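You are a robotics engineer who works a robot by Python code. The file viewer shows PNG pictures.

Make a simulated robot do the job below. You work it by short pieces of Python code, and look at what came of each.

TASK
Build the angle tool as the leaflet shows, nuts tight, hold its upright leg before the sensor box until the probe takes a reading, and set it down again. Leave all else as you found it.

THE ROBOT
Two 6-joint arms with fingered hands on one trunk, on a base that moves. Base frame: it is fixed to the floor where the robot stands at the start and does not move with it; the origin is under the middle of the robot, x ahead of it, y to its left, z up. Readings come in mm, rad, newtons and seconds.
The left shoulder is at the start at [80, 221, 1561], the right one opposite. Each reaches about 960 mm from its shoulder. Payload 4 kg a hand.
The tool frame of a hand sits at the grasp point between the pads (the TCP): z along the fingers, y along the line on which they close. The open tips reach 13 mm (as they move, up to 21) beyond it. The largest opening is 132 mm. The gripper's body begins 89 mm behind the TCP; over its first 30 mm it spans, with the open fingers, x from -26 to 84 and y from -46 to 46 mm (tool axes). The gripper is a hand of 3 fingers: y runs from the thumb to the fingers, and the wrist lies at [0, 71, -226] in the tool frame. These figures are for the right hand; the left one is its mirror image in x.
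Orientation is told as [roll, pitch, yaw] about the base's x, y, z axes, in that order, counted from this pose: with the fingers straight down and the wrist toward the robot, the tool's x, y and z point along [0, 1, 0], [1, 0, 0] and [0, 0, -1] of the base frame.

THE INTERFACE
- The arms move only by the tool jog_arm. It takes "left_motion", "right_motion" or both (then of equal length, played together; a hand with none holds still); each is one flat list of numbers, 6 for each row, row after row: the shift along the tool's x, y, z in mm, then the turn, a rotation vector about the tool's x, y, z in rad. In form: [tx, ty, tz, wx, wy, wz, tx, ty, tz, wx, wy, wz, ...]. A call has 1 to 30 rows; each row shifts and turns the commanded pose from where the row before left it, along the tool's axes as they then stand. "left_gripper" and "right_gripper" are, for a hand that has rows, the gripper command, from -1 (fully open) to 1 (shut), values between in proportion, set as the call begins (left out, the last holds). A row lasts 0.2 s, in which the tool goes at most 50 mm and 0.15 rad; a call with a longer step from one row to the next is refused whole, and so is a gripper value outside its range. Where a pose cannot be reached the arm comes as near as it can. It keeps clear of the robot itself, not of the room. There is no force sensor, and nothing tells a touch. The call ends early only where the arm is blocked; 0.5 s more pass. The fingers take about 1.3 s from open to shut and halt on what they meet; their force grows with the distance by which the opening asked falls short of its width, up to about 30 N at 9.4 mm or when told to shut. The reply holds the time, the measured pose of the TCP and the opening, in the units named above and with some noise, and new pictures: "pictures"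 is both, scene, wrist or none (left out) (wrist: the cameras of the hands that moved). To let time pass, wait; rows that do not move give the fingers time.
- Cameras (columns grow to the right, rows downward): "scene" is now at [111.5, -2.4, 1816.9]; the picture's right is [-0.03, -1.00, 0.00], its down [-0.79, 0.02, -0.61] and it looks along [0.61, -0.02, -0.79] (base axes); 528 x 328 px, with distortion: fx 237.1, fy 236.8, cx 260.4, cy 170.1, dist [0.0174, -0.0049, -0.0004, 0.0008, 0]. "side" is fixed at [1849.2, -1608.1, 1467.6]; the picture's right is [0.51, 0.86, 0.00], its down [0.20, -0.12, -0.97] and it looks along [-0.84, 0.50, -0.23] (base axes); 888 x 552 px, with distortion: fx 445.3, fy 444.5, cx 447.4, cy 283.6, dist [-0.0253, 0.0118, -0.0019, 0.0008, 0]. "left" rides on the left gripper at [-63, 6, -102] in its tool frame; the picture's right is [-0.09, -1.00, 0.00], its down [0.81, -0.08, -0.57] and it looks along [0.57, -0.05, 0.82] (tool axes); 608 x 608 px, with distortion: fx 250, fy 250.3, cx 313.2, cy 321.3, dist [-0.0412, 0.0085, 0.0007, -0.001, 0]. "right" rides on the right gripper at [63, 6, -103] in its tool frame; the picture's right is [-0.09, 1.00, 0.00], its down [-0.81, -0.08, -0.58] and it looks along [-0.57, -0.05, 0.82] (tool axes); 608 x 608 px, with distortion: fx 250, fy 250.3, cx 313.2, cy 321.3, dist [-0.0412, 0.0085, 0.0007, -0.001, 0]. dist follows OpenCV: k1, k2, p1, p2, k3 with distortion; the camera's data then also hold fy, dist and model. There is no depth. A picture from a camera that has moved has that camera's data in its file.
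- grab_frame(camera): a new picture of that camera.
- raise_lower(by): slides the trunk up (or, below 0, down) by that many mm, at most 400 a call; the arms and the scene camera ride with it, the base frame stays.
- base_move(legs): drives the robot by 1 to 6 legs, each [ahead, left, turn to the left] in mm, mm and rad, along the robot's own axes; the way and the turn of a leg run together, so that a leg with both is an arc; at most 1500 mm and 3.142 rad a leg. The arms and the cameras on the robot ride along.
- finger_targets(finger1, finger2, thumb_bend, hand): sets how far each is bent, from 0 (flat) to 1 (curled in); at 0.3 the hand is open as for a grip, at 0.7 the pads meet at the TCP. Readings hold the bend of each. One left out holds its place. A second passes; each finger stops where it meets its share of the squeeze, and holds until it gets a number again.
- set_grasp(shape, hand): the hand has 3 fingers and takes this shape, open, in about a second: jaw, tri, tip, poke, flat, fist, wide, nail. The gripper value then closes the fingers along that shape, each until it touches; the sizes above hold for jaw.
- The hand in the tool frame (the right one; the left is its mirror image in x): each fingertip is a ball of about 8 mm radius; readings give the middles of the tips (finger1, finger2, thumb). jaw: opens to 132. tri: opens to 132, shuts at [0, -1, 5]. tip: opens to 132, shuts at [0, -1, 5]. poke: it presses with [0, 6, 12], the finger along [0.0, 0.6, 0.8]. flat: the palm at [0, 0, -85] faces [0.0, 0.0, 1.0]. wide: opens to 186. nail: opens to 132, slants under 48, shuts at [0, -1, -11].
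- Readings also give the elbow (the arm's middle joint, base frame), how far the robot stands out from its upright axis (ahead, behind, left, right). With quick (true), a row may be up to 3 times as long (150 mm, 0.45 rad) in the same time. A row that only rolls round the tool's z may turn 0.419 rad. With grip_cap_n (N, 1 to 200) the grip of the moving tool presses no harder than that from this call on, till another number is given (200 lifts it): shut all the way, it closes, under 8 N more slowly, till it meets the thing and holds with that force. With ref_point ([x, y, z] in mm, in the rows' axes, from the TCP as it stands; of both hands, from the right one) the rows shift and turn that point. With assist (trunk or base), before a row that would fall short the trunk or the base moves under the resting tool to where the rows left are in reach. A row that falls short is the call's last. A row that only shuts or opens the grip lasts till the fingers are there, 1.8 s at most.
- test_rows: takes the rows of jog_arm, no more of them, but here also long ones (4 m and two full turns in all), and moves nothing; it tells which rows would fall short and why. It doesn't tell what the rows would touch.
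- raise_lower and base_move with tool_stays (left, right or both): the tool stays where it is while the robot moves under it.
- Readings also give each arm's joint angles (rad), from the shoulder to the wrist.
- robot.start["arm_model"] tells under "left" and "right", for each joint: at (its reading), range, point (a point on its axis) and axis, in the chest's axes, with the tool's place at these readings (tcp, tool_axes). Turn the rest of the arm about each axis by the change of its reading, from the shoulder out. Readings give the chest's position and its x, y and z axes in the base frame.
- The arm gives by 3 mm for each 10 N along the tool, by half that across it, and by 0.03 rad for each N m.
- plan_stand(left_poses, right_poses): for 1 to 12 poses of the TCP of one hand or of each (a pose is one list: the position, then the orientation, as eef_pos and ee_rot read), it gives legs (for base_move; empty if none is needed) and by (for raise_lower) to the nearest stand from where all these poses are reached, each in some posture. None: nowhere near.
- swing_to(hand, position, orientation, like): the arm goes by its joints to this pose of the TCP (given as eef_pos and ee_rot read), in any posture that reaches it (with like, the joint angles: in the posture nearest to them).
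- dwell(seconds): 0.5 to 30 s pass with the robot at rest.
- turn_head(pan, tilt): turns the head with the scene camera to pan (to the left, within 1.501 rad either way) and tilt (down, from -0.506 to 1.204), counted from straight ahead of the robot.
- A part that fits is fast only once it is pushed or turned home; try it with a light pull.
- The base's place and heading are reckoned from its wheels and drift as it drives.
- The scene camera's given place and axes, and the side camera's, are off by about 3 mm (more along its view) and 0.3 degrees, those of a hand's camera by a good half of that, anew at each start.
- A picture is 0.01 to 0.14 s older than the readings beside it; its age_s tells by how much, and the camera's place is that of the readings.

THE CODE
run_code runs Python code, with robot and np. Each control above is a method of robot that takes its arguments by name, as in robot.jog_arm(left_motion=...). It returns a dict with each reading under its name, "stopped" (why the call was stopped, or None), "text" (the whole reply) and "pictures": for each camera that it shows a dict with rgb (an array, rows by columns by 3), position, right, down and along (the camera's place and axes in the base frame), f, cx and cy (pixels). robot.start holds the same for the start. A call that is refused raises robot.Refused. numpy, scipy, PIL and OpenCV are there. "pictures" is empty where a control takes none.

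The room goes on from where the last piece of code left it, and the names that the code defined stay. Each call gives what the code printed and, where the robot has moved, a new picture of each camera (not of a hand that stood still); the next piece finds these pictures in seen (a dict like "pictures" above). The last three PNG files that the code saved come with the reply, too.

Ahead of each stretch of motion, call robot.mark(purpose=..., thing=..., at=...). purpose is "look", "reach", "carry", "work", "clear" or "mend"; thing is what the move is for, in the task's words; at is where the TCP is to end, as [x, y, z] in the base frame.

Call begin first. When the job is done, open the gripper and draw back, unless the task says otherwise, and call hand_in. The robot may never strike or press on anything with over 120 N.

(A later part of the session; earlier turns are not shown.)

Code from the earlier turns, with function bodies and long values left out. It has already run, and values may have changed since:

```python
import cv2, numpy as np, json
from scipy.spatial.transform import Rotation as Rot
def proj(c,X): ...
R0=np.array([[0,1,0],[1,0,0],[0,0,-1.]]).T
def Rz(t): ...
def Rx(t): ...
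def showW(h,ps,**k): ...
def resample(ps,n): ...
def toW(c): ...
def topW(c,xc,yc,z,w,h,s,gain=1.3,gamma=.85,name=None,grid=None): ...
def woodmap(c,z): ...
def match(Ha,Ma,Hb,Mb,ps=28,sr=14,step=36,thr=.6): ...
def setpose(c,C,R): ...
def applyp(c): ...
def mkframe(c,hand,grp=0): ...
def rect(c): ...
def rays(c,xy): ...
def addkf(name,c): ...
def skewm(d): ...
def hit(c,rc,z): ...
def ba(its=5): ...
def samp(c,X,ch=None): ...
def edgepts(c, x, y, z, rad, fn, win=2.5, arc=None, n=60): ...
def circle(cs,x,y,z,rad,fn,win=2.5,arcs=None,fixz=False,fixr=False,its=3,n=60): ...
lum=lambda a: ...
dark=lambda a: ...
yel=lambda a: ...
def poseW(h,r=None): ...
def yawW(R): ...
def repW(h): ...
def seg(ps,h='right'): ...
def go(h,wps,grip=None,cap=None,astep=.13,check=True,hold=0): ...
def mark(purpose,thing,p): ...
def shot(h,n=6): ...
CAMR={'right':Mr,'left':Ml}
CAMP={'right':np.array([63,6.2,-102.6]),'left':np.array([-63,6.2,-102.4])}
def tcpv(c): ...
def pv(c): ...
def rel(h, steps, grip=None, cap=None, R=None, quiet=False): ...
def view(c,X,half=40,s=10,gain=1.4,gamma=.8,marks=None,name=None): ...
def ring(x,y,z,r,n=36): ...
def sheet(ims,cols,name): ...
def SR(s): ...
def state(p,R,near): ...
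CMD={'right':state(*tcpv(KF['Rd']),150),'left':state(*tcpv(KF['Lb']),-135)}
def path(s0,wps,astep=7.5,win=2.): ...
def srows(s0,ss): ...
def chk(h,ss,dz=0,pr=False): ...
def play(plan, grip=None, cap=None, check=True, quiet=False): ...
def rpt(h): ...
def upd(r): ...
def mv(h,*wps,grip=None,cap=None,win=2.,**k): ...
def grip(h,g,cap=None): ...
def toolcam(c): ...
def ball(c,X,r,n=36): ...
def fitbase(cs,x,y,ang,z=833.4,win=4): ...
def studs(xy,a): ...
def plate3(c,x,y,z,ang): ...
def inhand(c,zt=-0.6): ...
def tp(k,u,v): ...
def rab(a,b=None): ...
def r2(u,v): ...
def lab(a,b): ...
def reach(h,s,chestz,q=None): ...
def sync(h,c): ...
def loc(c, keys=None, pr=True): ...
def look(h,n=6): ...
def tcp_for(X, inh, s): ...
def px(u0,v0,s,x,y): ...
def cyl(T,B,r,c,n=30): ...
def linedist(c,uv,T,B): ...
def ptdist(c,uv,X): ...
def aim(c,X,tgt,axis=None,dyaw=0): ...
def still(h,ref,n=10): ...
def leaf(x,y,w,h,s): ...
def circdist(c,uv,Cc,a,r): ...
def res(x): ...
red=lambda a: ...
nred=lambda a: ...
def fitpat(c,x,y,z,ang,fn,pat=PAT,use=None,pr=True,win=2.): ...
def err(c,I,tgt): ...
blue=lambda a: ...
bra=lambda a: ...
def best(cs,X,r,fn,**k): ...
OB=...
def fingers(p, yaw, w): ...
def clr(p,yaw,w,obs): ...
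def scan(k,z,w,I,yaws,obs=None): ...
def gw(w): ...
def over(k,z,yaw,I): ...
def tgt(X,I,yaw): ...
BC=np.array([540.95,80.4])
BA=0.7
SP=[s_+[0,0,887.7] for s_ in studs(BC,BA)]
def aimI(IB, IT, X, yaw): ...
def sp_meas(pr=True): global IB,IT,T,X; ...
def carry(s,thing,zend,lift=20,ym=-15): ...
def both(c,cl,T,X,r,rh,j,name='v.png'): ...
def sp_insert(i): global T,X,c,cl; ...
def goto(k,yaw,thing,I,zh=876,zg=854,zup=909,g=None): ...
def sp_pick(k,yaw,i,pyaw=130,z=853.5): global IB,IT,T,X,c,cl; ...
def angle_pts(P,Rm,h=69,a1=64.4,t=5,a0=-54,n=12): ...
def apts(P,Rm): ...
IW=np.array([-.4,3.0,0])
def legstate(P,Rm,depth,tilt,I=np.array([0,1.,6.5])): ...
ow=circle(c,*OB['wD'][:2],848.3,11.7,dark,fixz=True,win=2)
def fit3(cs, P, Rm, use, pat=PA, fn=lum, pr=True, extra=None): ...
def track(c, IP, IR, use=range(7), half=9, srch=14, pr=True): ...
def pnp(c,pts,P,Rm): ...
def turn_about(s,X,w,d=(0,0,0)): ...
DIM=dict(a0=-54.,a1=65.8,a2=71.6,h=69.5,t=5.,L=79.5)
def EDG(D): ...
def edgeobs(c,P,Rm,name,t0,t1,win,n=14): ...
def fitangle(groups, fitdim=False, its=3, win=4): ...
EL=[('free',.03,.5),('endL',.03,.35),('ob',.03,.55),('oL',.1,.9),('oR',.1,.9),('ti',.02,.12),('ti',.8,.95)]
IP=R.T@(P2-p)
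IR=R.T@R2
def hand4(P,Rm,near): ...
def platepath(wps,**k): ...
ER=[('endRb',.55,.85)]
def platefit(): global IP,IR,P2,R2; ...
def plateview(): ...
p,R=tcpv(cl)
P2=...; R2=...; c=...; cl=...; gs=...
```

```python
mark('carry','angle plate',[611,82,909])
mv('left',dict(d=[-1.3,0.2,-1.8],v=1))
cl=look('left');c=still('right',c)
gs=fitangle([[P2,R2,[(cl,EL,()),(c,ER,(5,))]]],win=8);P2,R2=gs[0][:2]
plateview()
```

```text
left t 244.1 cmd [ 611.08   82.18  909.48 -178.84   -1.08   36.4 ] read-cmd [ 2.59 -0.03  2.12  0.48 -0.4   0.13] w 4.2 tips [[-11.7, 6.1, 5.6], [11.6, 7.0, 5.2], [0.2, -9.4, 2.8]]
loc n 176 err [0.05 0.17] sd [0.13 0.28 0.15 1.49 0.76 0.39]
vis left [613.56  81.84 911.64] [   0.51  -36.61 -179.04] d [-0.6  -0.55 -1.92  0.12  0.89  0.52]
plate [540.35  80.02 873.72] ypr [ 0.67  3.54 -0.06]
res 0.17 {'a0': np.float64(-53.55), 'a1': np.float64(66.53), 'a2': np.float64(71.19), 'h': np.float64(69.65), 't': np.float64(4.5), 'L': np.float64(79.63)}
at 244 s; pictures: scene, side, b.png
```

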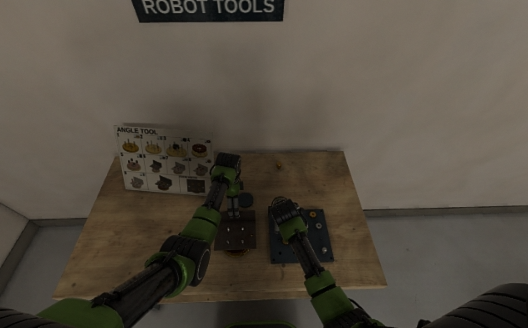

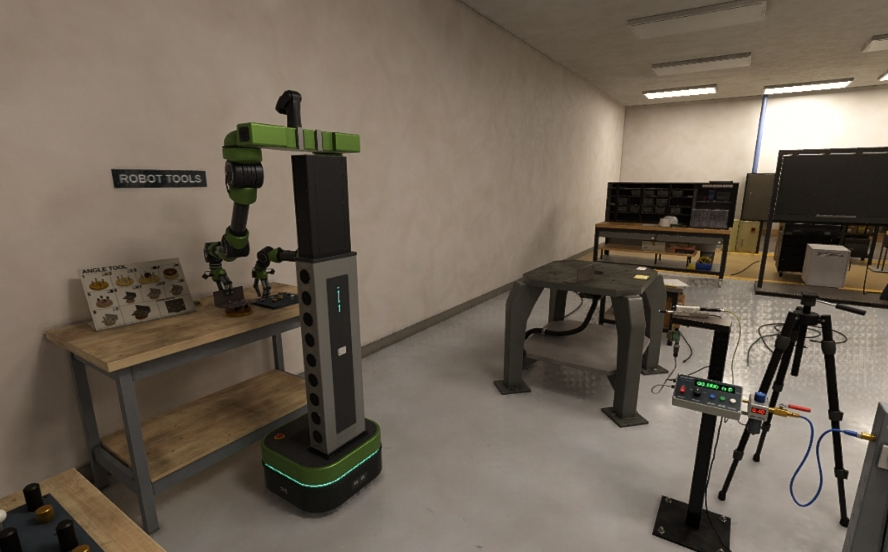

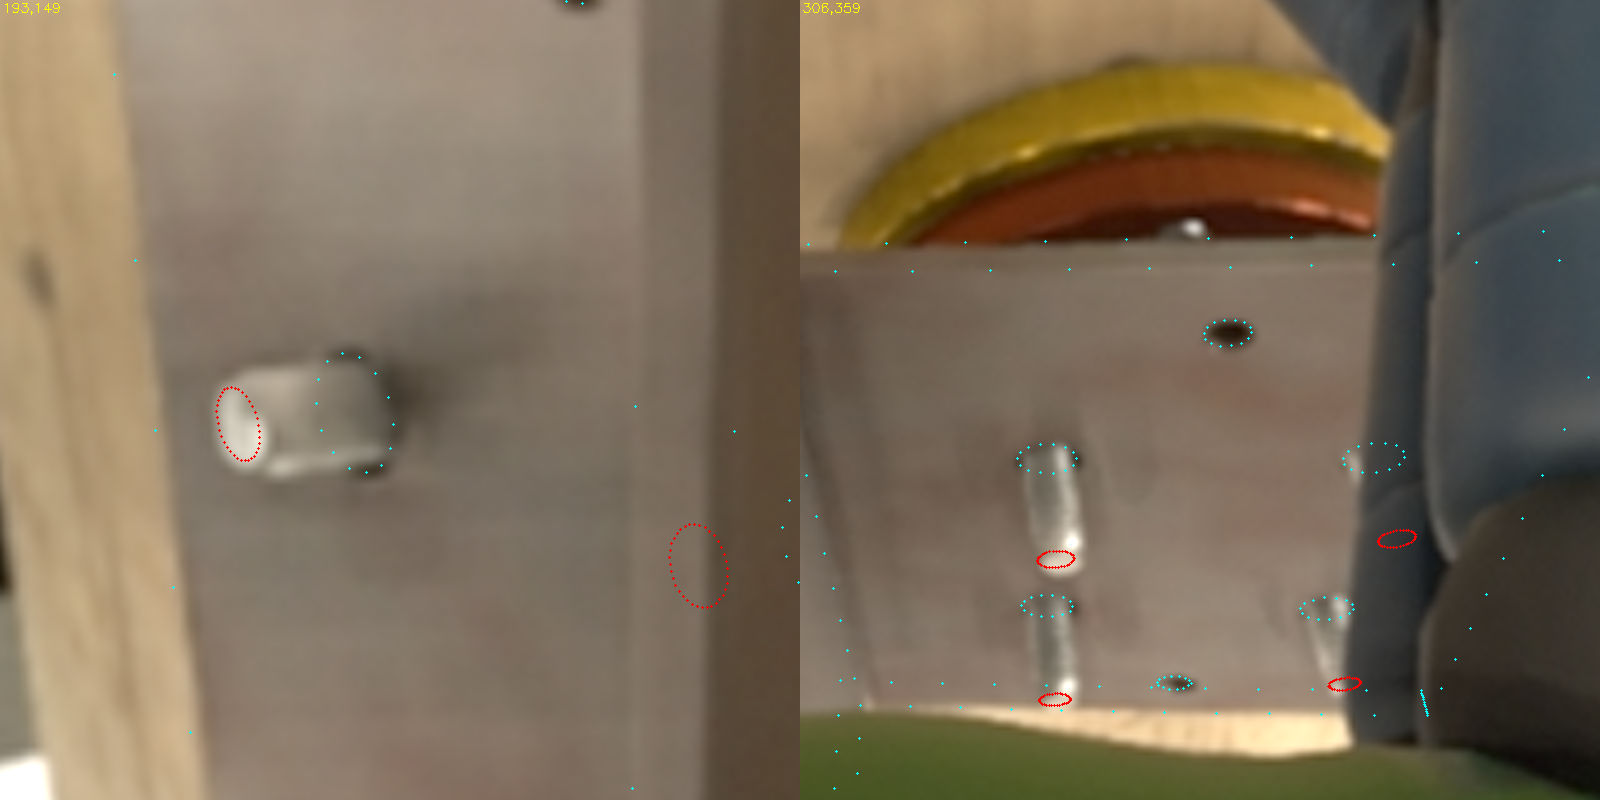

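```python
mark('clear','angle plate',[620,81,990]);grip('left',gw(34))
cl=look('left');c=still('right',c)
gs=fitangle([[np.r_[P2[:2],871.3],Rz(np.radians(.7)),[(cl,EL,()),(c,ER,(5,))]]],win=5);P2,R2=gs[0][:2]
plateview()
def blockstate(P,Rm,lean,swing,b=58,zc=30,gap=1.):
    # shut left hand behind the leg: the finger at tool x=-12 touches the outer face
    R=Rm@Rz(np.radians(-swing))@Rx(np.radians(-lean))@Rz(-np.pi/2)@R0
    Xf=P+Rm@[DIM['a2']+8+gap,b,zc];return state(Xf-R@[-12,9.5,6.5],R,-90)
for lean in (50,60,70):
    for sw in (0,15,25):
        s=blockstate(P2,R2,lean,sw);R=SR(s);W_=s[:3]+R@[0,71,-226];C_=s[:3]+R@CAMP['left'];t=dict(cl);setpose(t,C_,R@CAMR['left'])
        print(lean,sw,s.round(0),'wrist',W_.round(0),'cam',C_.round(0),[tuple(proj(t,SP[j]).round(0).astype(int).tolist()) for j in range(4)],[(q.round(1),round(e,1)) for q,e in [reach('left',s,cz,q=[0,-.4,0,1.2,.5,-1.5,-1.5]) for cz in (1500,)]],round(reach('left',s,1560,q=[0,-.4,0,1.2,.5,-1.5,-1.5])[1],1))
```

```text
left t 245.5 cmd [ 611.08   82.18  909.48 -178.84   -1.08   36.4 ] read-cmd [-0.22  0.24  1.02  0.52 -0.56 -0.1 ] w 33.9 tips [[-12.4, 25.5, 4.4], [11.9, 25.1, 6.2], [0.3, -27.1, 3.5]]
loc n 159 err [0.05 0.18] sd [0.14 0.24 0.17 1.25 0.81 0.39]
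vis left [611.08  81.88 909.14] [   0.69  -36.44 -179.15] d [-0.47 -1.52 -1.11 -0.95  1.01  0.03]
plate [539.32  80.18 871.56] ypr [ 0.58  0.18 -0.08]
res 0.11 {'a0': np.float64(-53.55), 'a1': np.float64(66.53), 'a2': np.float64(71.19), 'h': np.float64(69.65), 't': np.float64(4.5), 'L': np.float64(79.63)}
50 0 [631. 150. 898. -89. -50.  -0.] wrist [ 630.  278. 1098.] cam [567. 224. 969.] [(288, 141), (234, 137), (294, -35), (226, 10)] [(array([ 0.1,  0.3,  0. ,  1.3,  0.2, -1.6, -1.7]), np.float64(0.0))] 0.0
50 15 [633. 147. 898. -99. -49.  11.] wrist [ 666.  271. 1097.] cam [591. 235. 969.] [(273, 162), (230, 179), (258, 29), (213, 84)] [(array([ 0.1,  0.4,  0. ,  1.1,  0.2, -1.5, -1.9]), np.float64(0.0))] 0.0
50 25 [ 635.  144.  898. -106.  -47.   19.] wrist [ 688.  261. 1097.] cam [608. 238. 969.] [(266, 178), (230, 205), (243, 67), (210, 125)] [(array([ 0.1,  0.5,  0. ,  1. ,  0.2, -1.5, -2.1]), np.float64(0.0))] 0.0
60 0 [631. 150. 896. -90. -60.  -0.] wrist [ 630.  310. 1070.] cam [567. 235. 953.] [(300, 143), (259, 140), (310, -31), (257, 19)] [(array([ 0.2,  0.3,  0. ,  1.1,  0.3, -1.5, -1.8]), np.float64(0.0))] 0.0
60 15 [633. 146. 896. -97. -59.  13.] wrist [ 674.  302. 1070.] cam [594. 245. 953.] [(288, 163), (255, 180), (280, 35), (245, 90)] [(array([ 0.2,  0.5,  0. ,  0.9,  0.3, -1.5, -2. ]), np.float64(0.0))] 0.0
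60 25 [ 634.  144.  896. -103.  -58.   21.] wrist [ 701.  290. 1070.] cam [612. 248. 953.] [(282, 179), (254, 205), (267, 73), (242, 128)] [(array([ 0.1,  0.6,  0. ,  0.7,  0.3, -1.5, -2.2]), np.float64(0.0))] 18.9
70 0 [631. 149. 894. -90. -70.  -0.] wrist [ 629.  337. 1038.] cam [567. 242. 935.] [(312, 144), (283, 142), (326, -28), (286, 26)] [(array([ 0.2,  0.4,  0. ,  1. ,  0.5, -1.5, -1.9]), np.float64(0.0))] 0.0
70 15 [633. 145. 894. -95. -70.  14.] wrist [ 680.  327. 1038.] cam [595. 252. 935.] [(303, 165), (278, 181), (302, 39), (275, 94)] [(array([ 0.2,  0.6,  0. ,  0.6,  0.5, -1.4, -2.1]), np.float64(0.0))] 27.4
70 25 [634. 143. 894. -99. -68.  23.] wrist [ 712.  314. 1038.] cam [615. 254. 935.] [(298, 180), (277, 206), (291, 77), (271, 132)] [(array([ 0.2,  0.9,  0. ,  0. ,  0.4, -1.2, -2.4]), np.float64(10.6))] 52.1
at 245 s; pictures: scene, left, side, b.png
```

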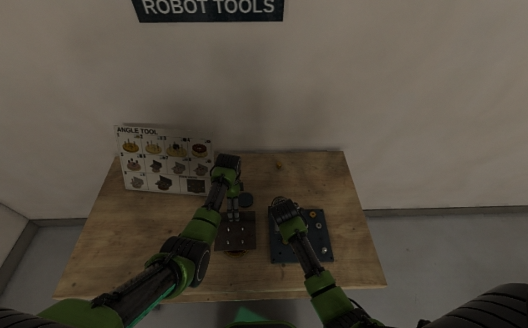

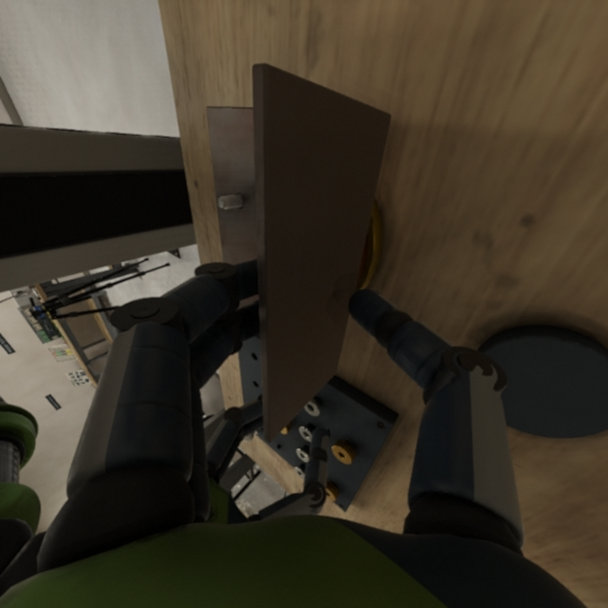

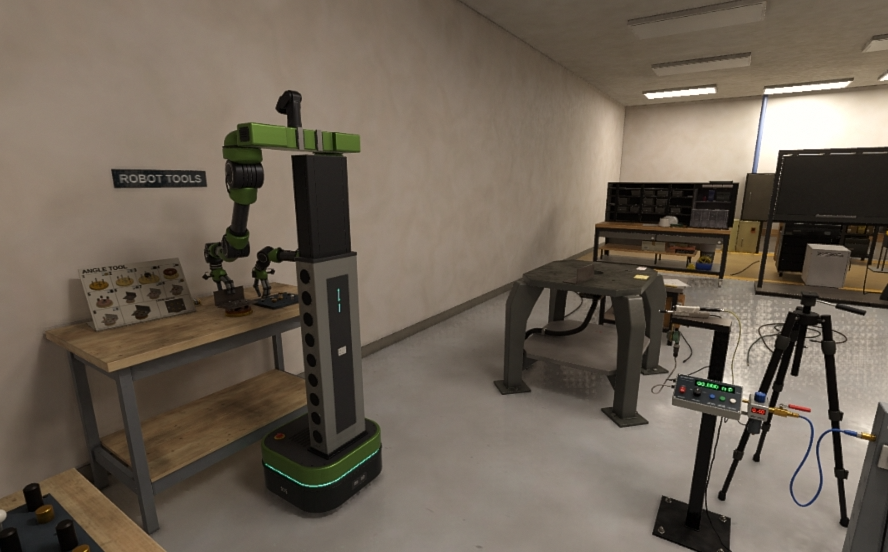

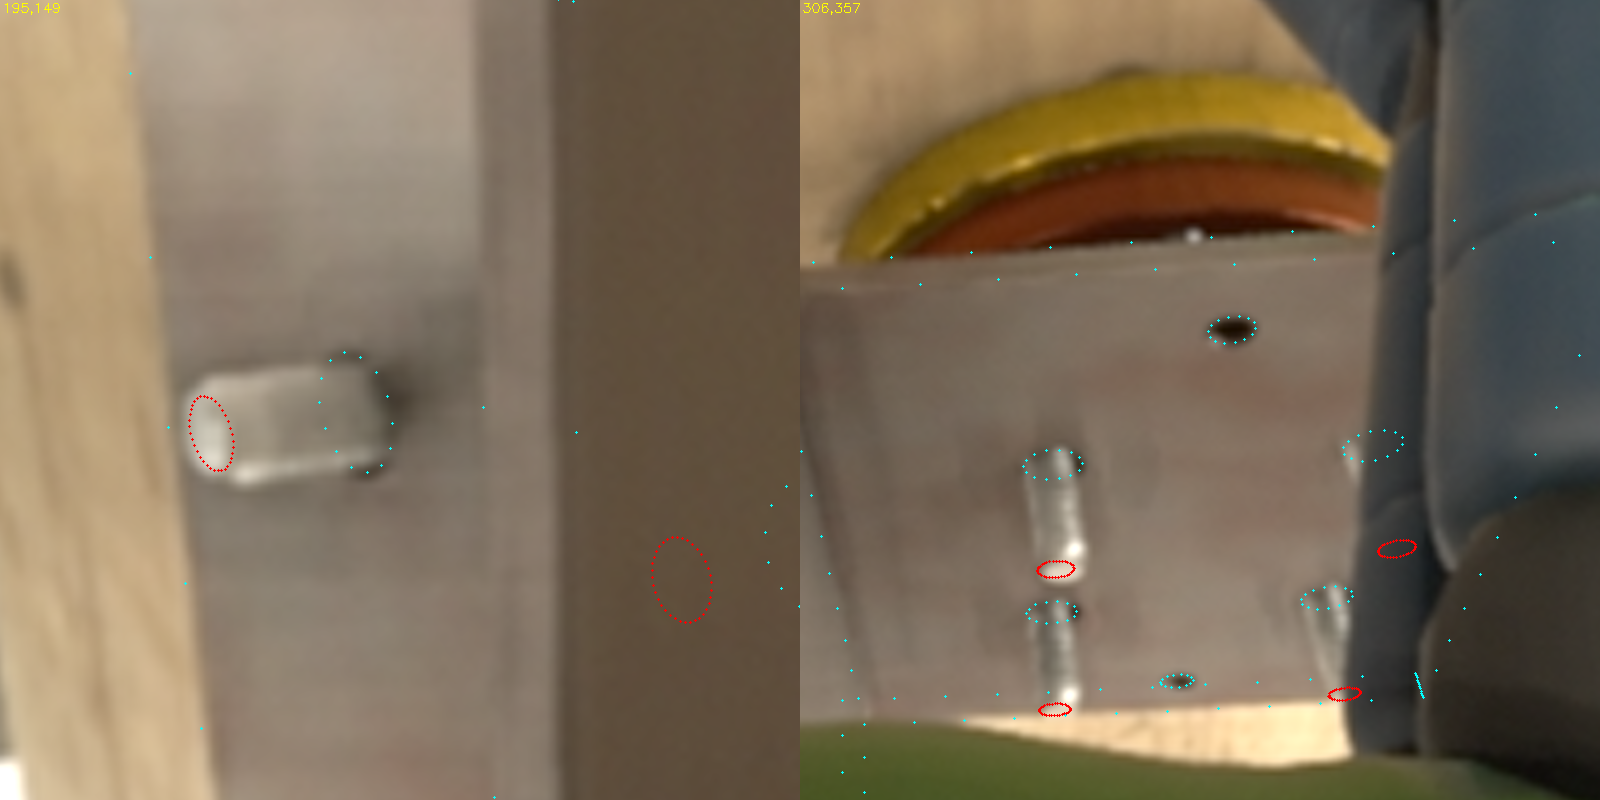

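```python
from scipy.spatial.transform import Slerp
sync('left',cl);sync('right',c)
PZ=871.3;PB=np.r_[P2[:2],PZ];RB=Rz(np.radians(.6))
sb=blockstate(PB,RB,57,14,gap=2.5);s0=CMD['left'].copy()
def spath(s0,wps,win=2.):
    # like path, but the orientation follows the shortest turn to the last state; wps: (xyz,fraction of the turn,mm per row)
    s1=wps[-1][0];sl=Slerp([0,1],Rot.from_matrix([SR(s0),SR(s1)]));ang=np.degrees((Rot.from_matrix(SR(s1))*Rot.from_matrix(SR(s0)).inv()).magnitude())
    pts=path(np.r_[s0[:3],0,0,0],[dict(p=[*w[:3],f*ang],v=v) for w,f,v in wps],win=win);out=[];near=s0[3]
    for q in pts:
        s=state(q[:3],sl(np.clip(q[3]/max(ang,1e-9),0,1)).as_matrix(),near);near=s[3];out.append(s)
    return out
pl=spath(s0,[(s0[:3]+[2,14,48],.03,25),([660,150,950],.5,30),([650,160,912],.92,25),(sb+[5,2,0,0,0,0],1,15),(sb,1,4)])
print(len(pl));chk('left',pl,pr=True)
OB['wD']=(ow[0],ow[1],11.8,848.5)
pr_=path(CMD['right'],[dict(p=over('wD',853.2,180,IW),v=8)])
mark('clear','angle plate',sb[:3])
play({'left':pl[:6]})
mark('reach','washer',pr_[-1][:3])
n=len(pl)-6
play({'left':pl[6:],'right':[CMD['right'].copy()]*(n-len(pr_))+pr_},{'left':gw(0.5)},200)
cl=look('left');c=look('right')
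sheet([np.clip(255*(cl['f32']*2/255)**.75,0,255).astype(np.uint8),view(c,[*ow[:3]],half=50,s=6,gain=1.8,gamma=.75,marks=[ring(*ow[:4])])],2,'b.png')
```

```text
16
[ 611.34   83.71  915.42 -178.07   -1.75   36.48] [-0.24  0.49  1.05 -0.01 -1.49 -2.88] 0.0
[ 612.08   88.87  933.12 -177.04   -2.52   36.64] [-0.22  0.49  1.12 -0.   -1.54 -2.87] 0.0
[ 615.34   96.95  950.45 -173.62   -5.06   37.1 ] [-0.2   0.49  1.16  0.01 -1.6  -2.85] 0.0
[ 622.71  106.99  955.67 -166.42  -10.44   37.65] [-0.16  0.51  1.13  0.03 -1.61 -2.79] 0.0
[ 632.36  118.12  954.21 -157.09  -17.44   37.57] [-0.11  0.54  1.07  0.05 -1.6  -2.72] 0.0
[ 642.01  129.25  952.74 -147.91  -24.29   36.59] [-0.06  0.57  1.    0.08 -1.59 -2.64] 0.0
[ 651.56  140.3   951.21 -139.09  -30.74   34.77] [-0.01  0.6   0.94  0.1  -1.58 -2.56] 0.0
[ 657.31  148.55  947.37 -130.79  -36.62   32.19] [ 0.03  0.62  0.89  0.13 -1.56 -2.48] 0.0
[ 657.39  152.61  940.07 -123.08  -41.85   28.96] [ 0.06  0.6   0.87  0.16 -1.55 -2.39] 0.0
[ 655.09  154.91  931.33 -115.95  -46.4    25.16] [ 0.09  0.58  0.87  0.18 -1.55 -2.29] 0.0
[ 652.79  157.21  922.58 -109.38  -50.27   20.92] [ 0.12  0.55  0.88  0.21 -1.54 -2.2 ] 0.0
[ 649.66  157.81  913.55 -103.71  -53.31   16.64] [ 0.14  0.52  0.9   0.24 -1.53 -2.11] 0.0
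[644.33 153.84 904.09 -99.64 -55.28  13.22] [ 0.15  0.48  0.93  0.26 -1.52 -2.03] 0.0
[638.66 148.83 898.11 -97.77 -56.11  11.55] [ 0.15  0.45  0.95  0.27 -1.52 -1.99] 0.0
[635.51 146.98 896.87 -97.39 -56.27  11.21] [ 0.15  0.43  0.97  0.28 -1.52 -1.98] 0.0
[634.53 146.59 896.87 -97.39 -56.27  11.21] [ 0.14  0.43  0.98  0.28 -1.52 -1.98] 0.0
left t 247.3 cmd [ 642.01  129.25  952.74 -147.91  -24.29   36.59] read-cmd [-1.96  1.17  1.16 -0.23 -0.15 -0.05] w 33.7 tips [[-12.4, 25.5, 4.4], [11.9, 25.1, 6.2], [0.3, -26.1, 3.8]]
left t 249.6 cmd [634.53 146.59 896.87 -97.39 -56.27  11.21] read-cmd [ 0.97  2.1   1.03 -0.1  -0.19 -0.05] w 0.0 tips [[-11.8, -0.5, 3.1], [11.7, -1.4, 2.3], [-0.6, -0.5, -0.2]]
right t 249.6 cmd [586.7  -91.07 853.2  180.     0.     0.  ] read-cmd [ 2.29  0.29 -0.2   0.14  0.11 -0.11] w 31.5 tips [[12.4, 24.2, 4.9], [-11.4, 24.8, 4.9], [0.0, -23.9, 4.2]]
loc n 188 err [0.06 0.2 ] sd [0.09 0.11 0.14 0.7  0.57 0.58]
vis left [634.89 149.59 896.89] [   0.06  -57.15 -103.56] d [-0.56  0.2  -2.29  0.38  0.53  1.12]
loc n 192 err [0.04 0.16] sd [0.11 0.17 0.1  0.54 0.35 0.48]
vis right [587.25 -91.34 853.4 ] [  -0.02    0.13 -179.91] d [0.66 0.14 0.86 0.   0.98 1.26]
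at 250 s; pictures: scene, right, left, side, b.png
```

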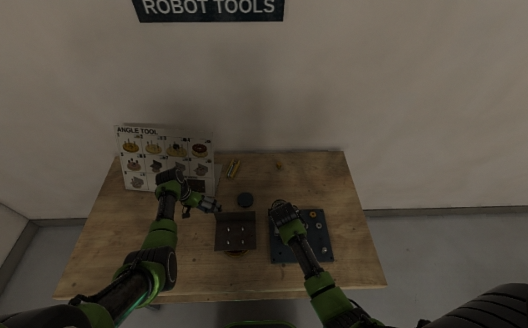

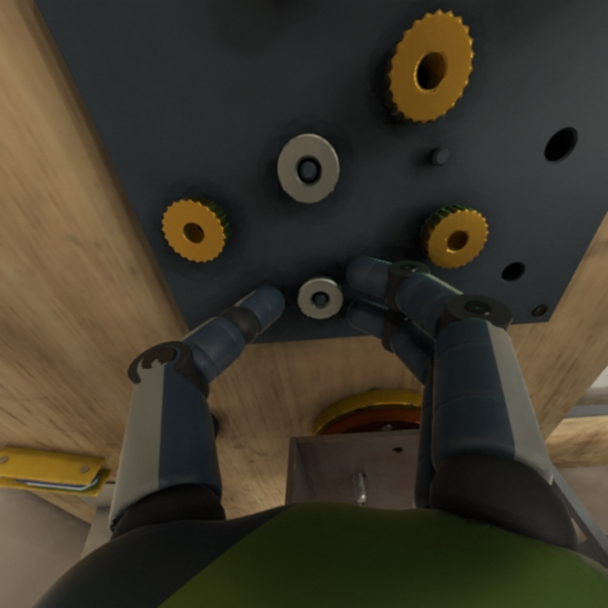

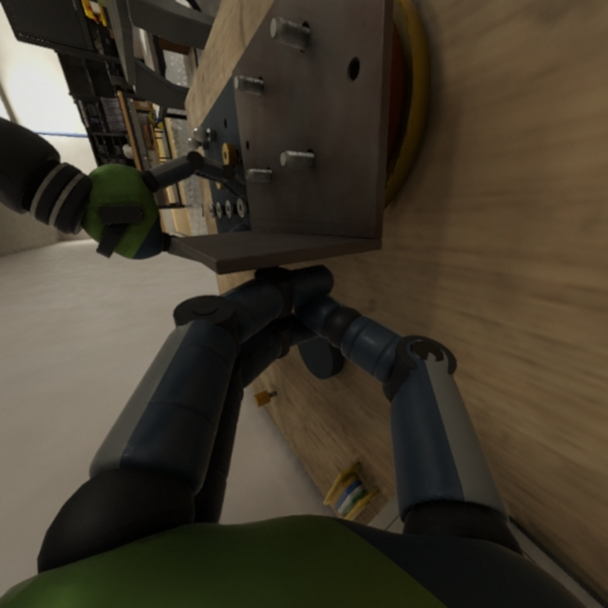

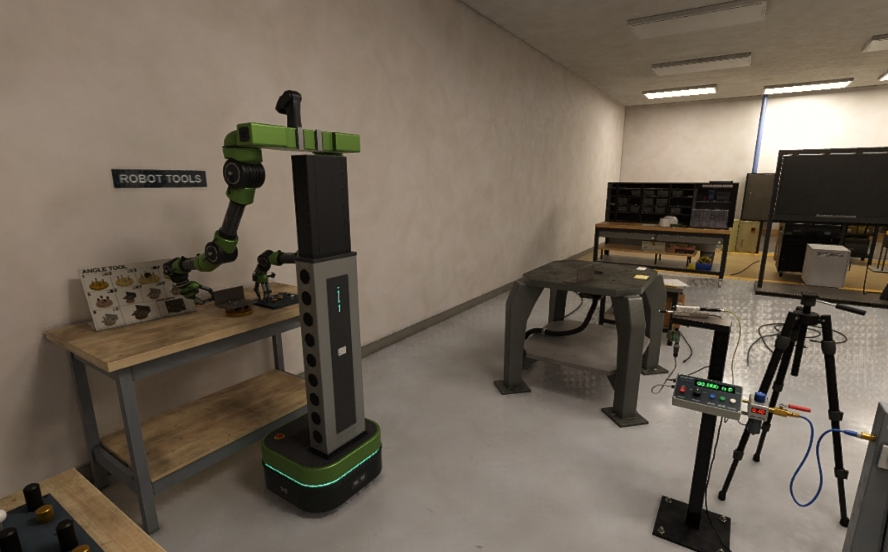

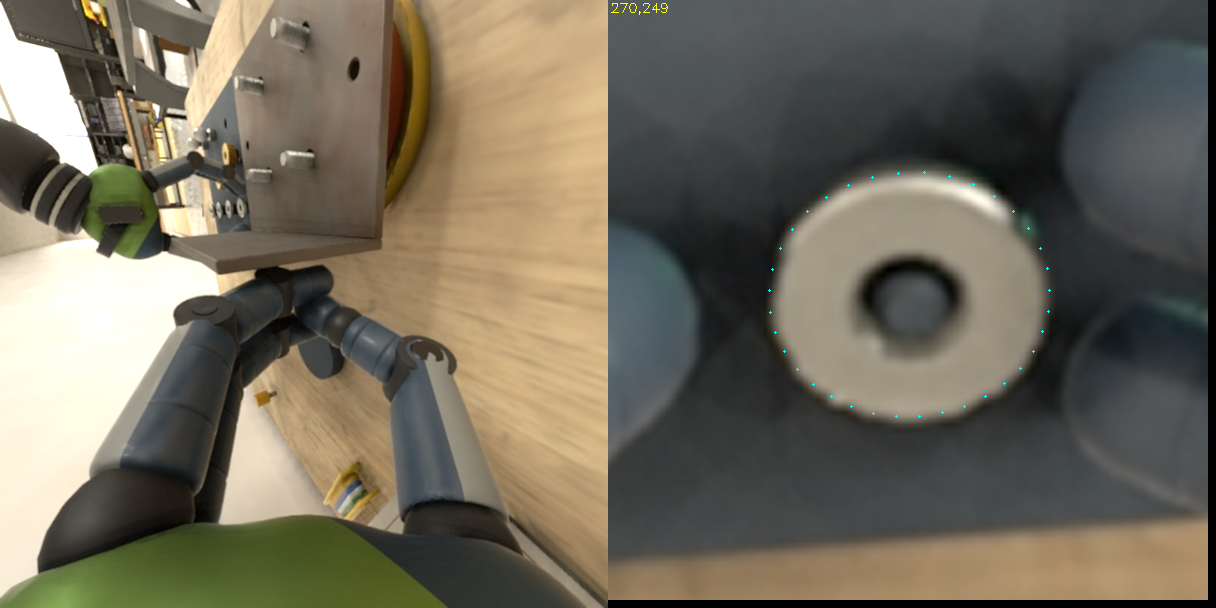

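```python
grip('right',gw(12),8)
c=look('right');p,R=tcpv(c)
def w_meas(I,pr=True):
    t=inhand(c);F=np.array([1,-1,-1.])
    o1=circle(t,*(I*F),11.7,dark,fixz=True,win=2);o2=circle(t,*o1[:3],4.7,lum,fixz=True,win=1.5)
    if pr: print('outer',o1,'hole',o2)
    return o1,o2
IT=R.T@(ow[:3]-p);print('was',IT);o1,o2=w_meas(IT)
T=p+R@(o1[:3]*[1,-1,-1])
view(c,T,half=50,s=10,gain=1.8,gamma=.75,marks=[ring(*T,o1[3])],name='b.png');
```

```text
right t 251.0 cmd [586.7  -91.07 853.2  180.     0.     0.  ] read-cmd [ 1.84  0.31 -0.4   0.14  0.11 -0.11] w 17.7 tips [[11.7, 14.4, 5.2], [-11.9, 15.8, 5.0], [0.4, -16.7, 3.3]]
loc n 186 err [0.04 0.16] sd [0.11 0.16 0.1  0.53 0.31 0.46]
vis right [586.85 -91.26 853.09] [  -0.02    0.13 -179.91] d [ 0.6   0.25  0.85 -0.11  0.92  1.11]
was [-0.59  3.16  4.78]
outer [-2.01 -3.01 -4.78 11.67  0.14 45.  ] hole [-1.62 -3.39 -4.78  4.36  0.12 60.  ]
at 251 s; pictures: scene, right, side, b.png
```

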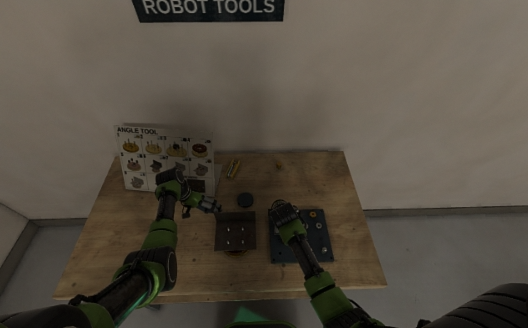

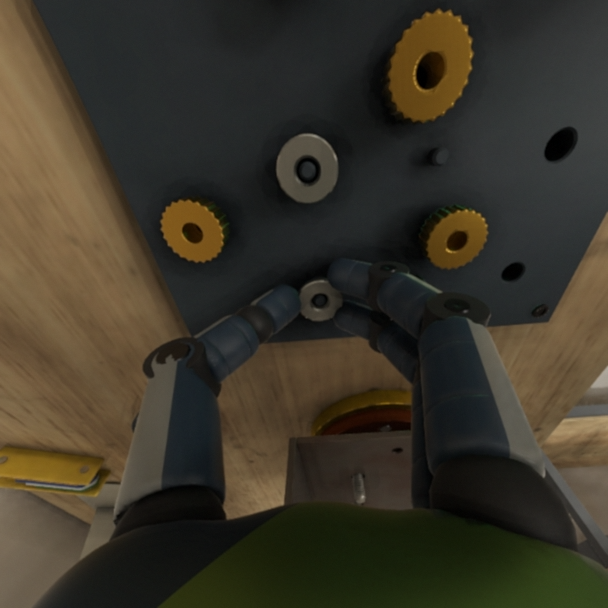

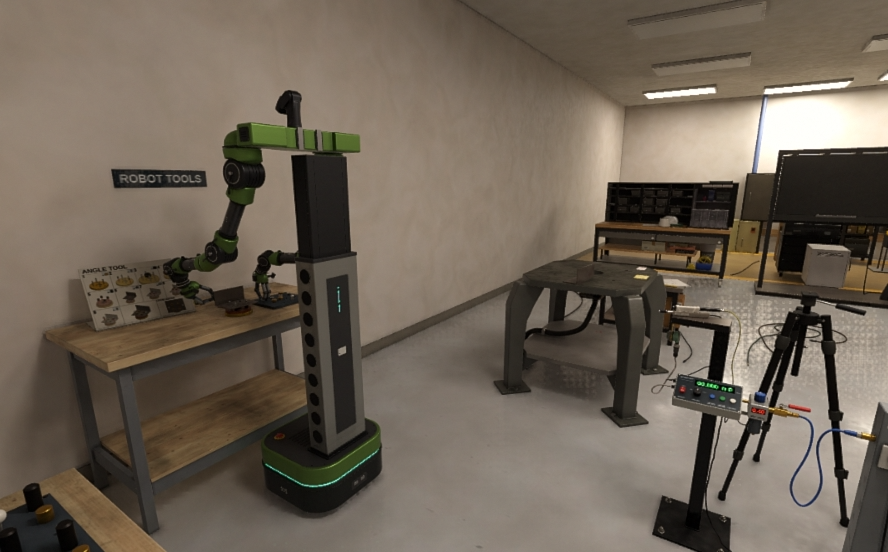

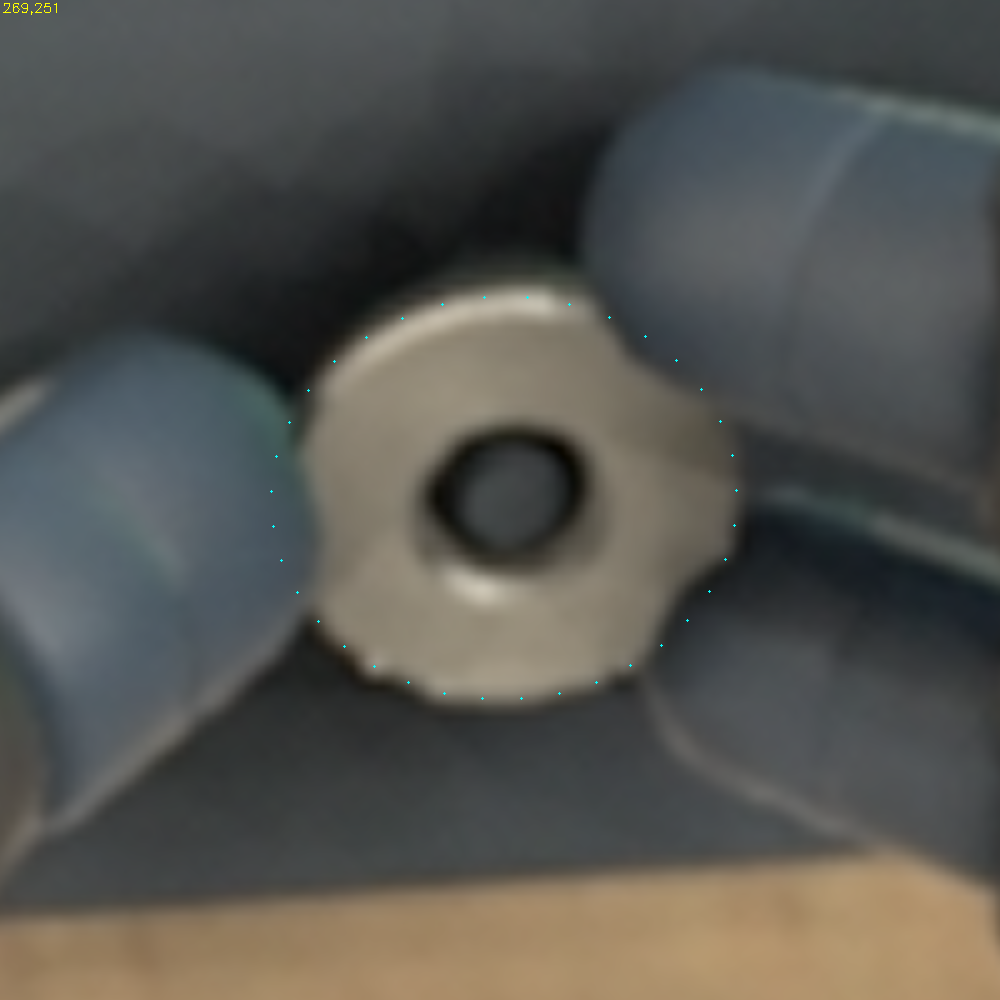

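```python
SP=[s_+[0,0,888.7] for s_ in studs(BC+[-.5,0],BA)]
IT=np.array([-1.8,3.2,4.8]);sync('right',c);del OB['wD']
i=3;s=tgt(SP[i]+[0,0,7],IT,145)
mark('carry','washer',[*s[:2],888])
mv('right',dict(d=[0,0,10],v=6),dict(d=[-6,3,25],v=22),dict(p=[532,-30,910,160],v=35),dict(p=s+[0,0,8,0,0,0],v=30),dict(p=s,v=6))
c=look('right');cl=still('left',cl);p,R=tcpv(c);o1,o2=w_meas(IT);T=p+R@(o1[:3]*[1,-1,-1]);print(T-SP[i])
def both2(T,r,h,j,name='v.png',rh=4.6,a=45,b=30):
    sheet([view(c,T,half=a,s=400//a,gain=1.8,gamma=.75,marks=[ring(*T,rh),ring(*T,r),(cyl(SP[j],np.r_[SP[j][:2],PZ],4,c),(255,0,0))]),view(cl,SP[j],half=b,s=400//b,gain=2.2,gamma=.7,marks=[cyl(T,T-[0,0,h],r,cl),(cyl(SP[j],np.r_[SP[j][:2],PZ],4,cl),(255,0,0))])],2,name)
both2(T,11.7,3,i)
sheet([view(c_,SP[j]-[0,0,6],half=18,s=11,gain=1.8,gamma=.8,marks=[(ring(*SP[j],2.8),(255,0,0)),(cyl(SP[j]-[0,0,1.2],np.r_[SP[j][:2],PZ],4,c_),(0,255,255))]) for c_ in (c,cl) for j in range(4)],4,'b.png')
```

```text
right t 253.8 cmd [516.38  48.77 900.5  145.     0.     0.  ] read-cmd [-0.34 -0.05  0.   -0.04 -0.14  0.31] w 17.7 tips [[11.7, 14.4, 5.2], [-11.9, 15.8, 5.0], [0.4, -16.7, 3.3]]
loc n 289 err [0.05 0.14] sd [0.08 0.06 0.07 0.25 0.29 0.16]
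vis right [516.19  48.22 900.61] [  0.35  -0.11 144.99] d [-0.68 -0.61  1.31  0.65 -0.33  0.81]
outer [-2.03 -3.2  -4.8  11.62  0.13 51.  ] hole [-1.78 -3.12 -4.8   4.43  0.11 60.  ]
[-0.09 -0.39  7.11]
at 254 s; pictures: scene, right, side, v.png, b.png
```

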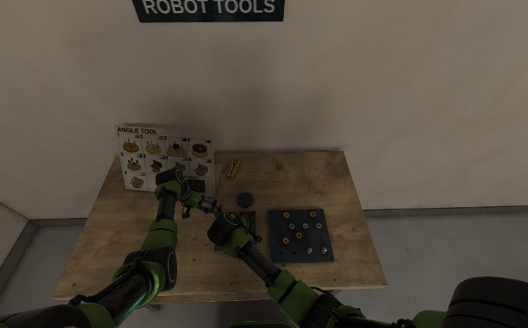

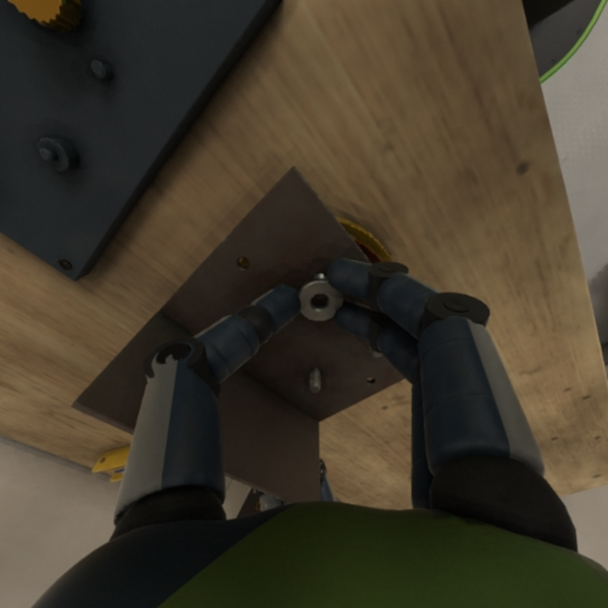

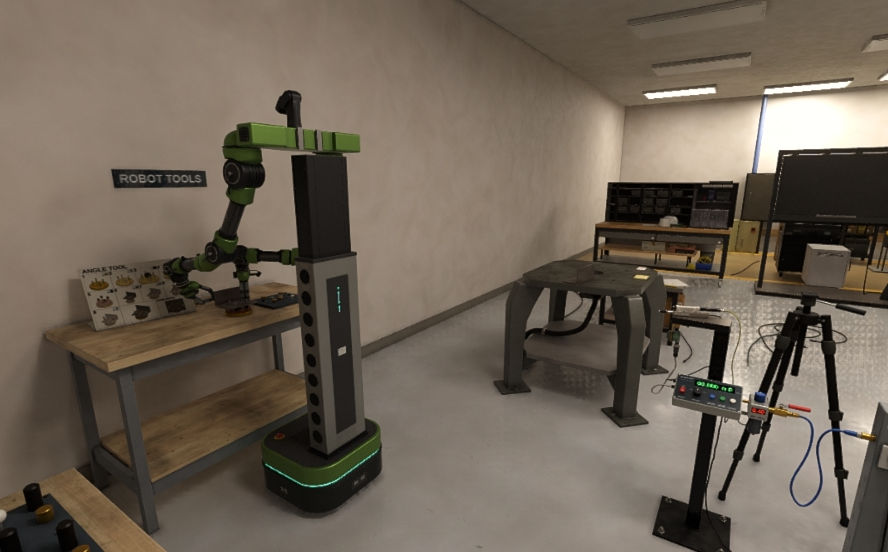

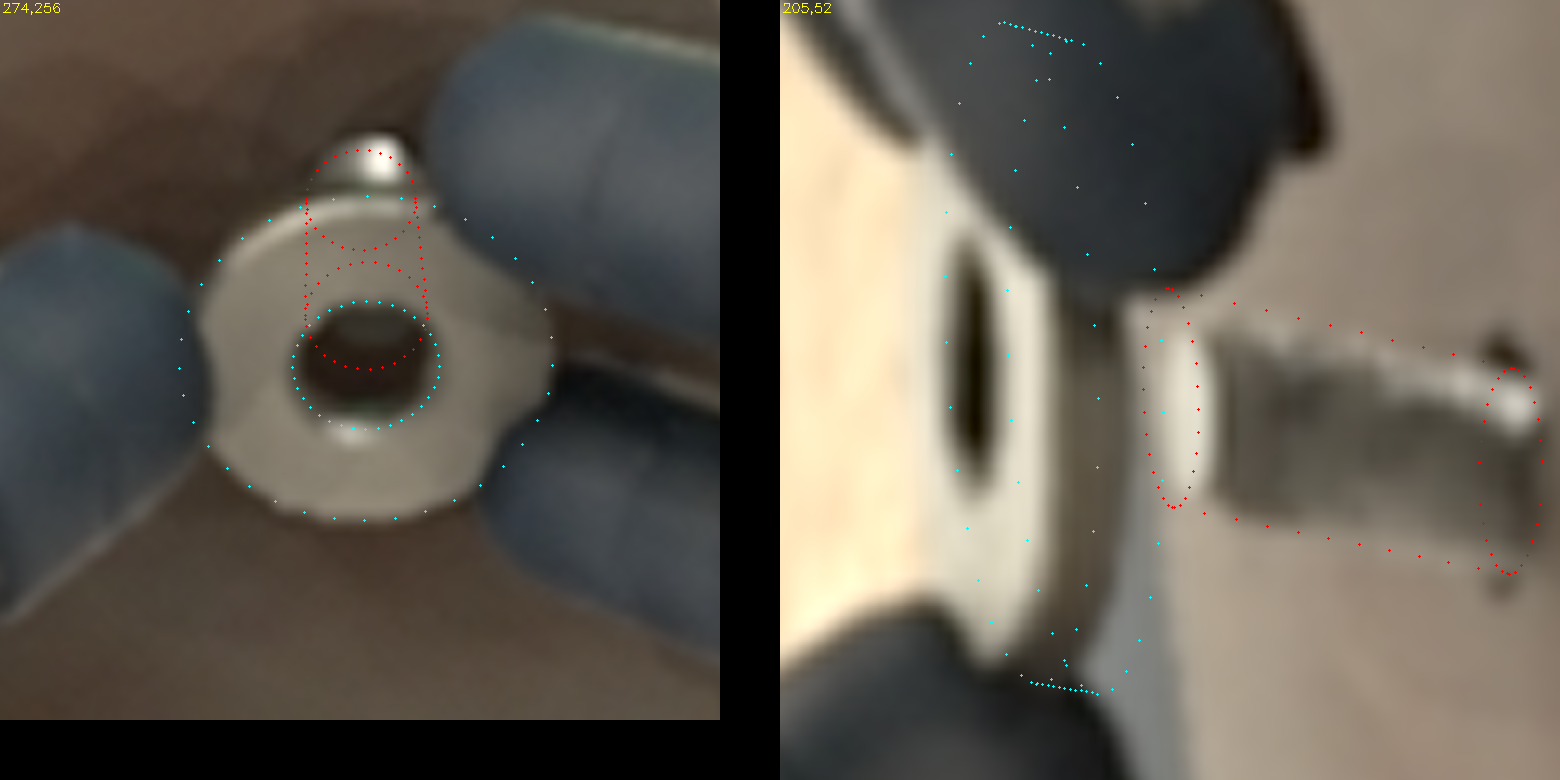

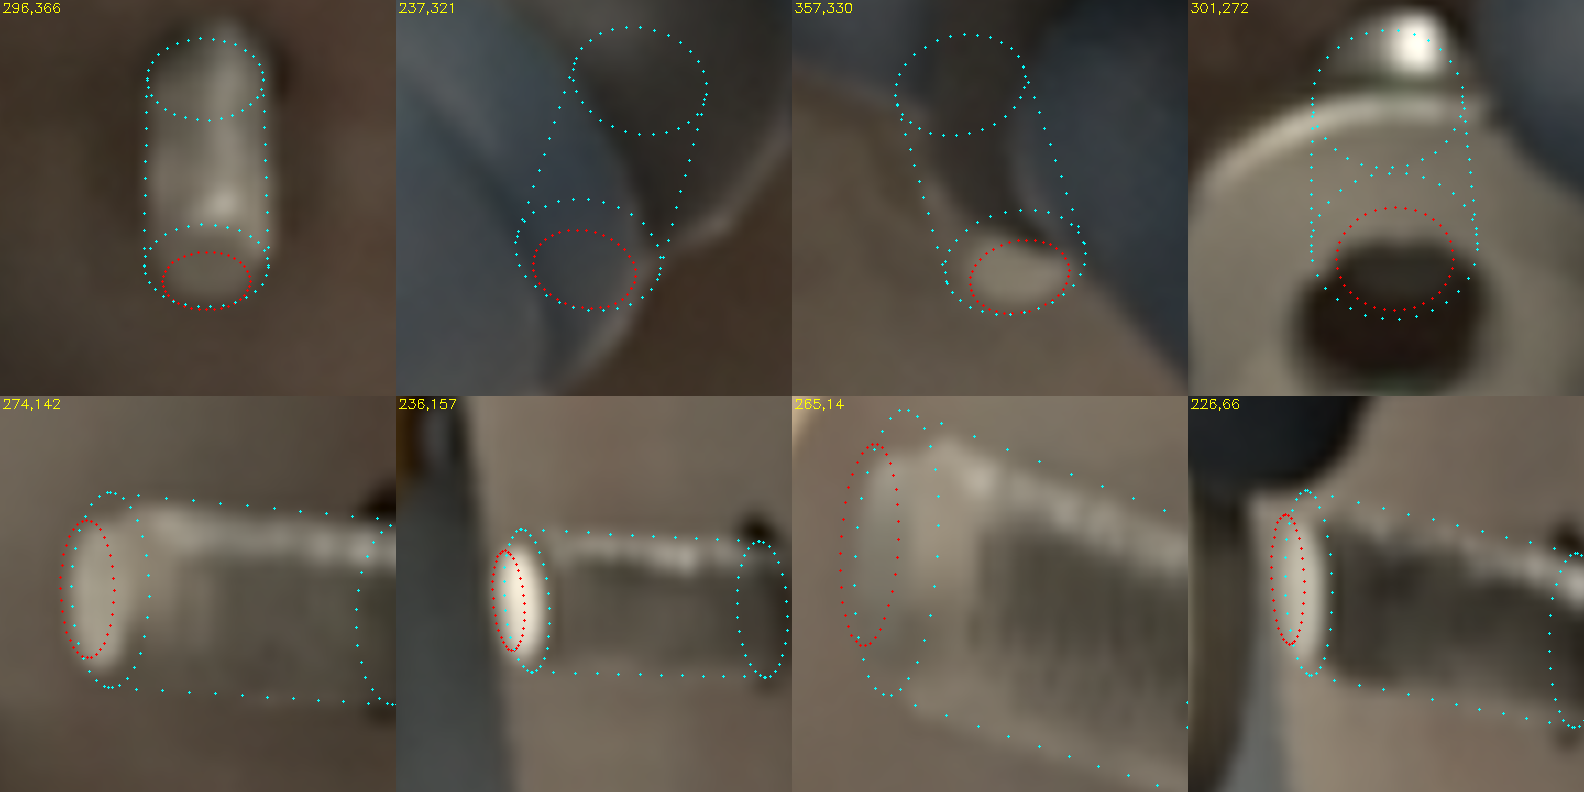

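```python
SP=[s_+[0,0,888.2] for s_ in studs(BC+[-.4,0],BA)]
sync('right',c)
mv('right',dict(d=[.6,.3,-2.5],v=1.6),dict(z=887.3,v=3))
c=look('right');p,R=tcpv(c);o1,o2=w_meas(IT);T=p+R@(o1[:3]*[1,-1,-1]);print(T-SP[i])
ok=np.linalg.norm(o1[:2]*[1,-1]-IT[:2])<1.2 and T[2]<884.5
cl=still('left',cl);both2(T,11.7,3,i)
scan('wC',853,31,IW,range(90,190,10));scan('wB',853,31,IW,range(90,190,10));scan('wA',853,31,IW,range(90,190,10))
if ok:
    mark('clear','washer',[*CMD['right'][:2],910]);grip('right',gw(31))
```

```text
right t 255.7 cmd [516.79  48.52 887.3  144.99  -0.22   0.29] read-cmd [-0.01 -0.53  0.1   0.03  0.08  0.01] w 16.3 tips [[11.3, 14.3, 4.9], [-11.8, 14.7, 5.2], [0.3, -17.7, 5.0]]
loc n 273 err [0.04 0.1 ] sd [0.08 0.06 0.07 0.25 0.3  0.17]
vis right [516.21  49.26 887.75] [  0.31  -0.16 145.02] d [ 1.67 -0.7   0.4   0.4  -0.69  0.36]
outer [-1.89 -2.37 -4.8  11.55  0.15 50.  ] hole [-2.45 -2.6  -4.8   5.2   0.13 44.  ]
[ 0.43  0.07 -5.25]
wC 853 31 90:5.0 100:5.9 110:8.5 120:12.5 130:15.0 140:10.7 150:6.5 160:2.2 170:-1.4 180:-3.6
wB 853 31 90:5.2 100:2.2 110:0.2 120:-0.0 130:1.6 140:4.5 150:1.4 160:-0.0 170:0.3 180:2.5
wA 853 31 90:11.7 100:8.9 110:7.5 120:7.8 130:9.7 140:12.9 150:13.4 160:12.7 170:7.8 180:3.8
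right t 256.8 cmd [516.79  48.52 887.3  144.99  -0.22   0.29] read-cmd [-0.15 -0.8  -0.1   0.03  0.08  0.01] w 31.4 tips [[11.6, 23.2, 4.3], [-12.4, 23.1, 5.0], [0.6, -24.3, 3.9]]
at 257 s; pictures: scene, right, side, v.png
```

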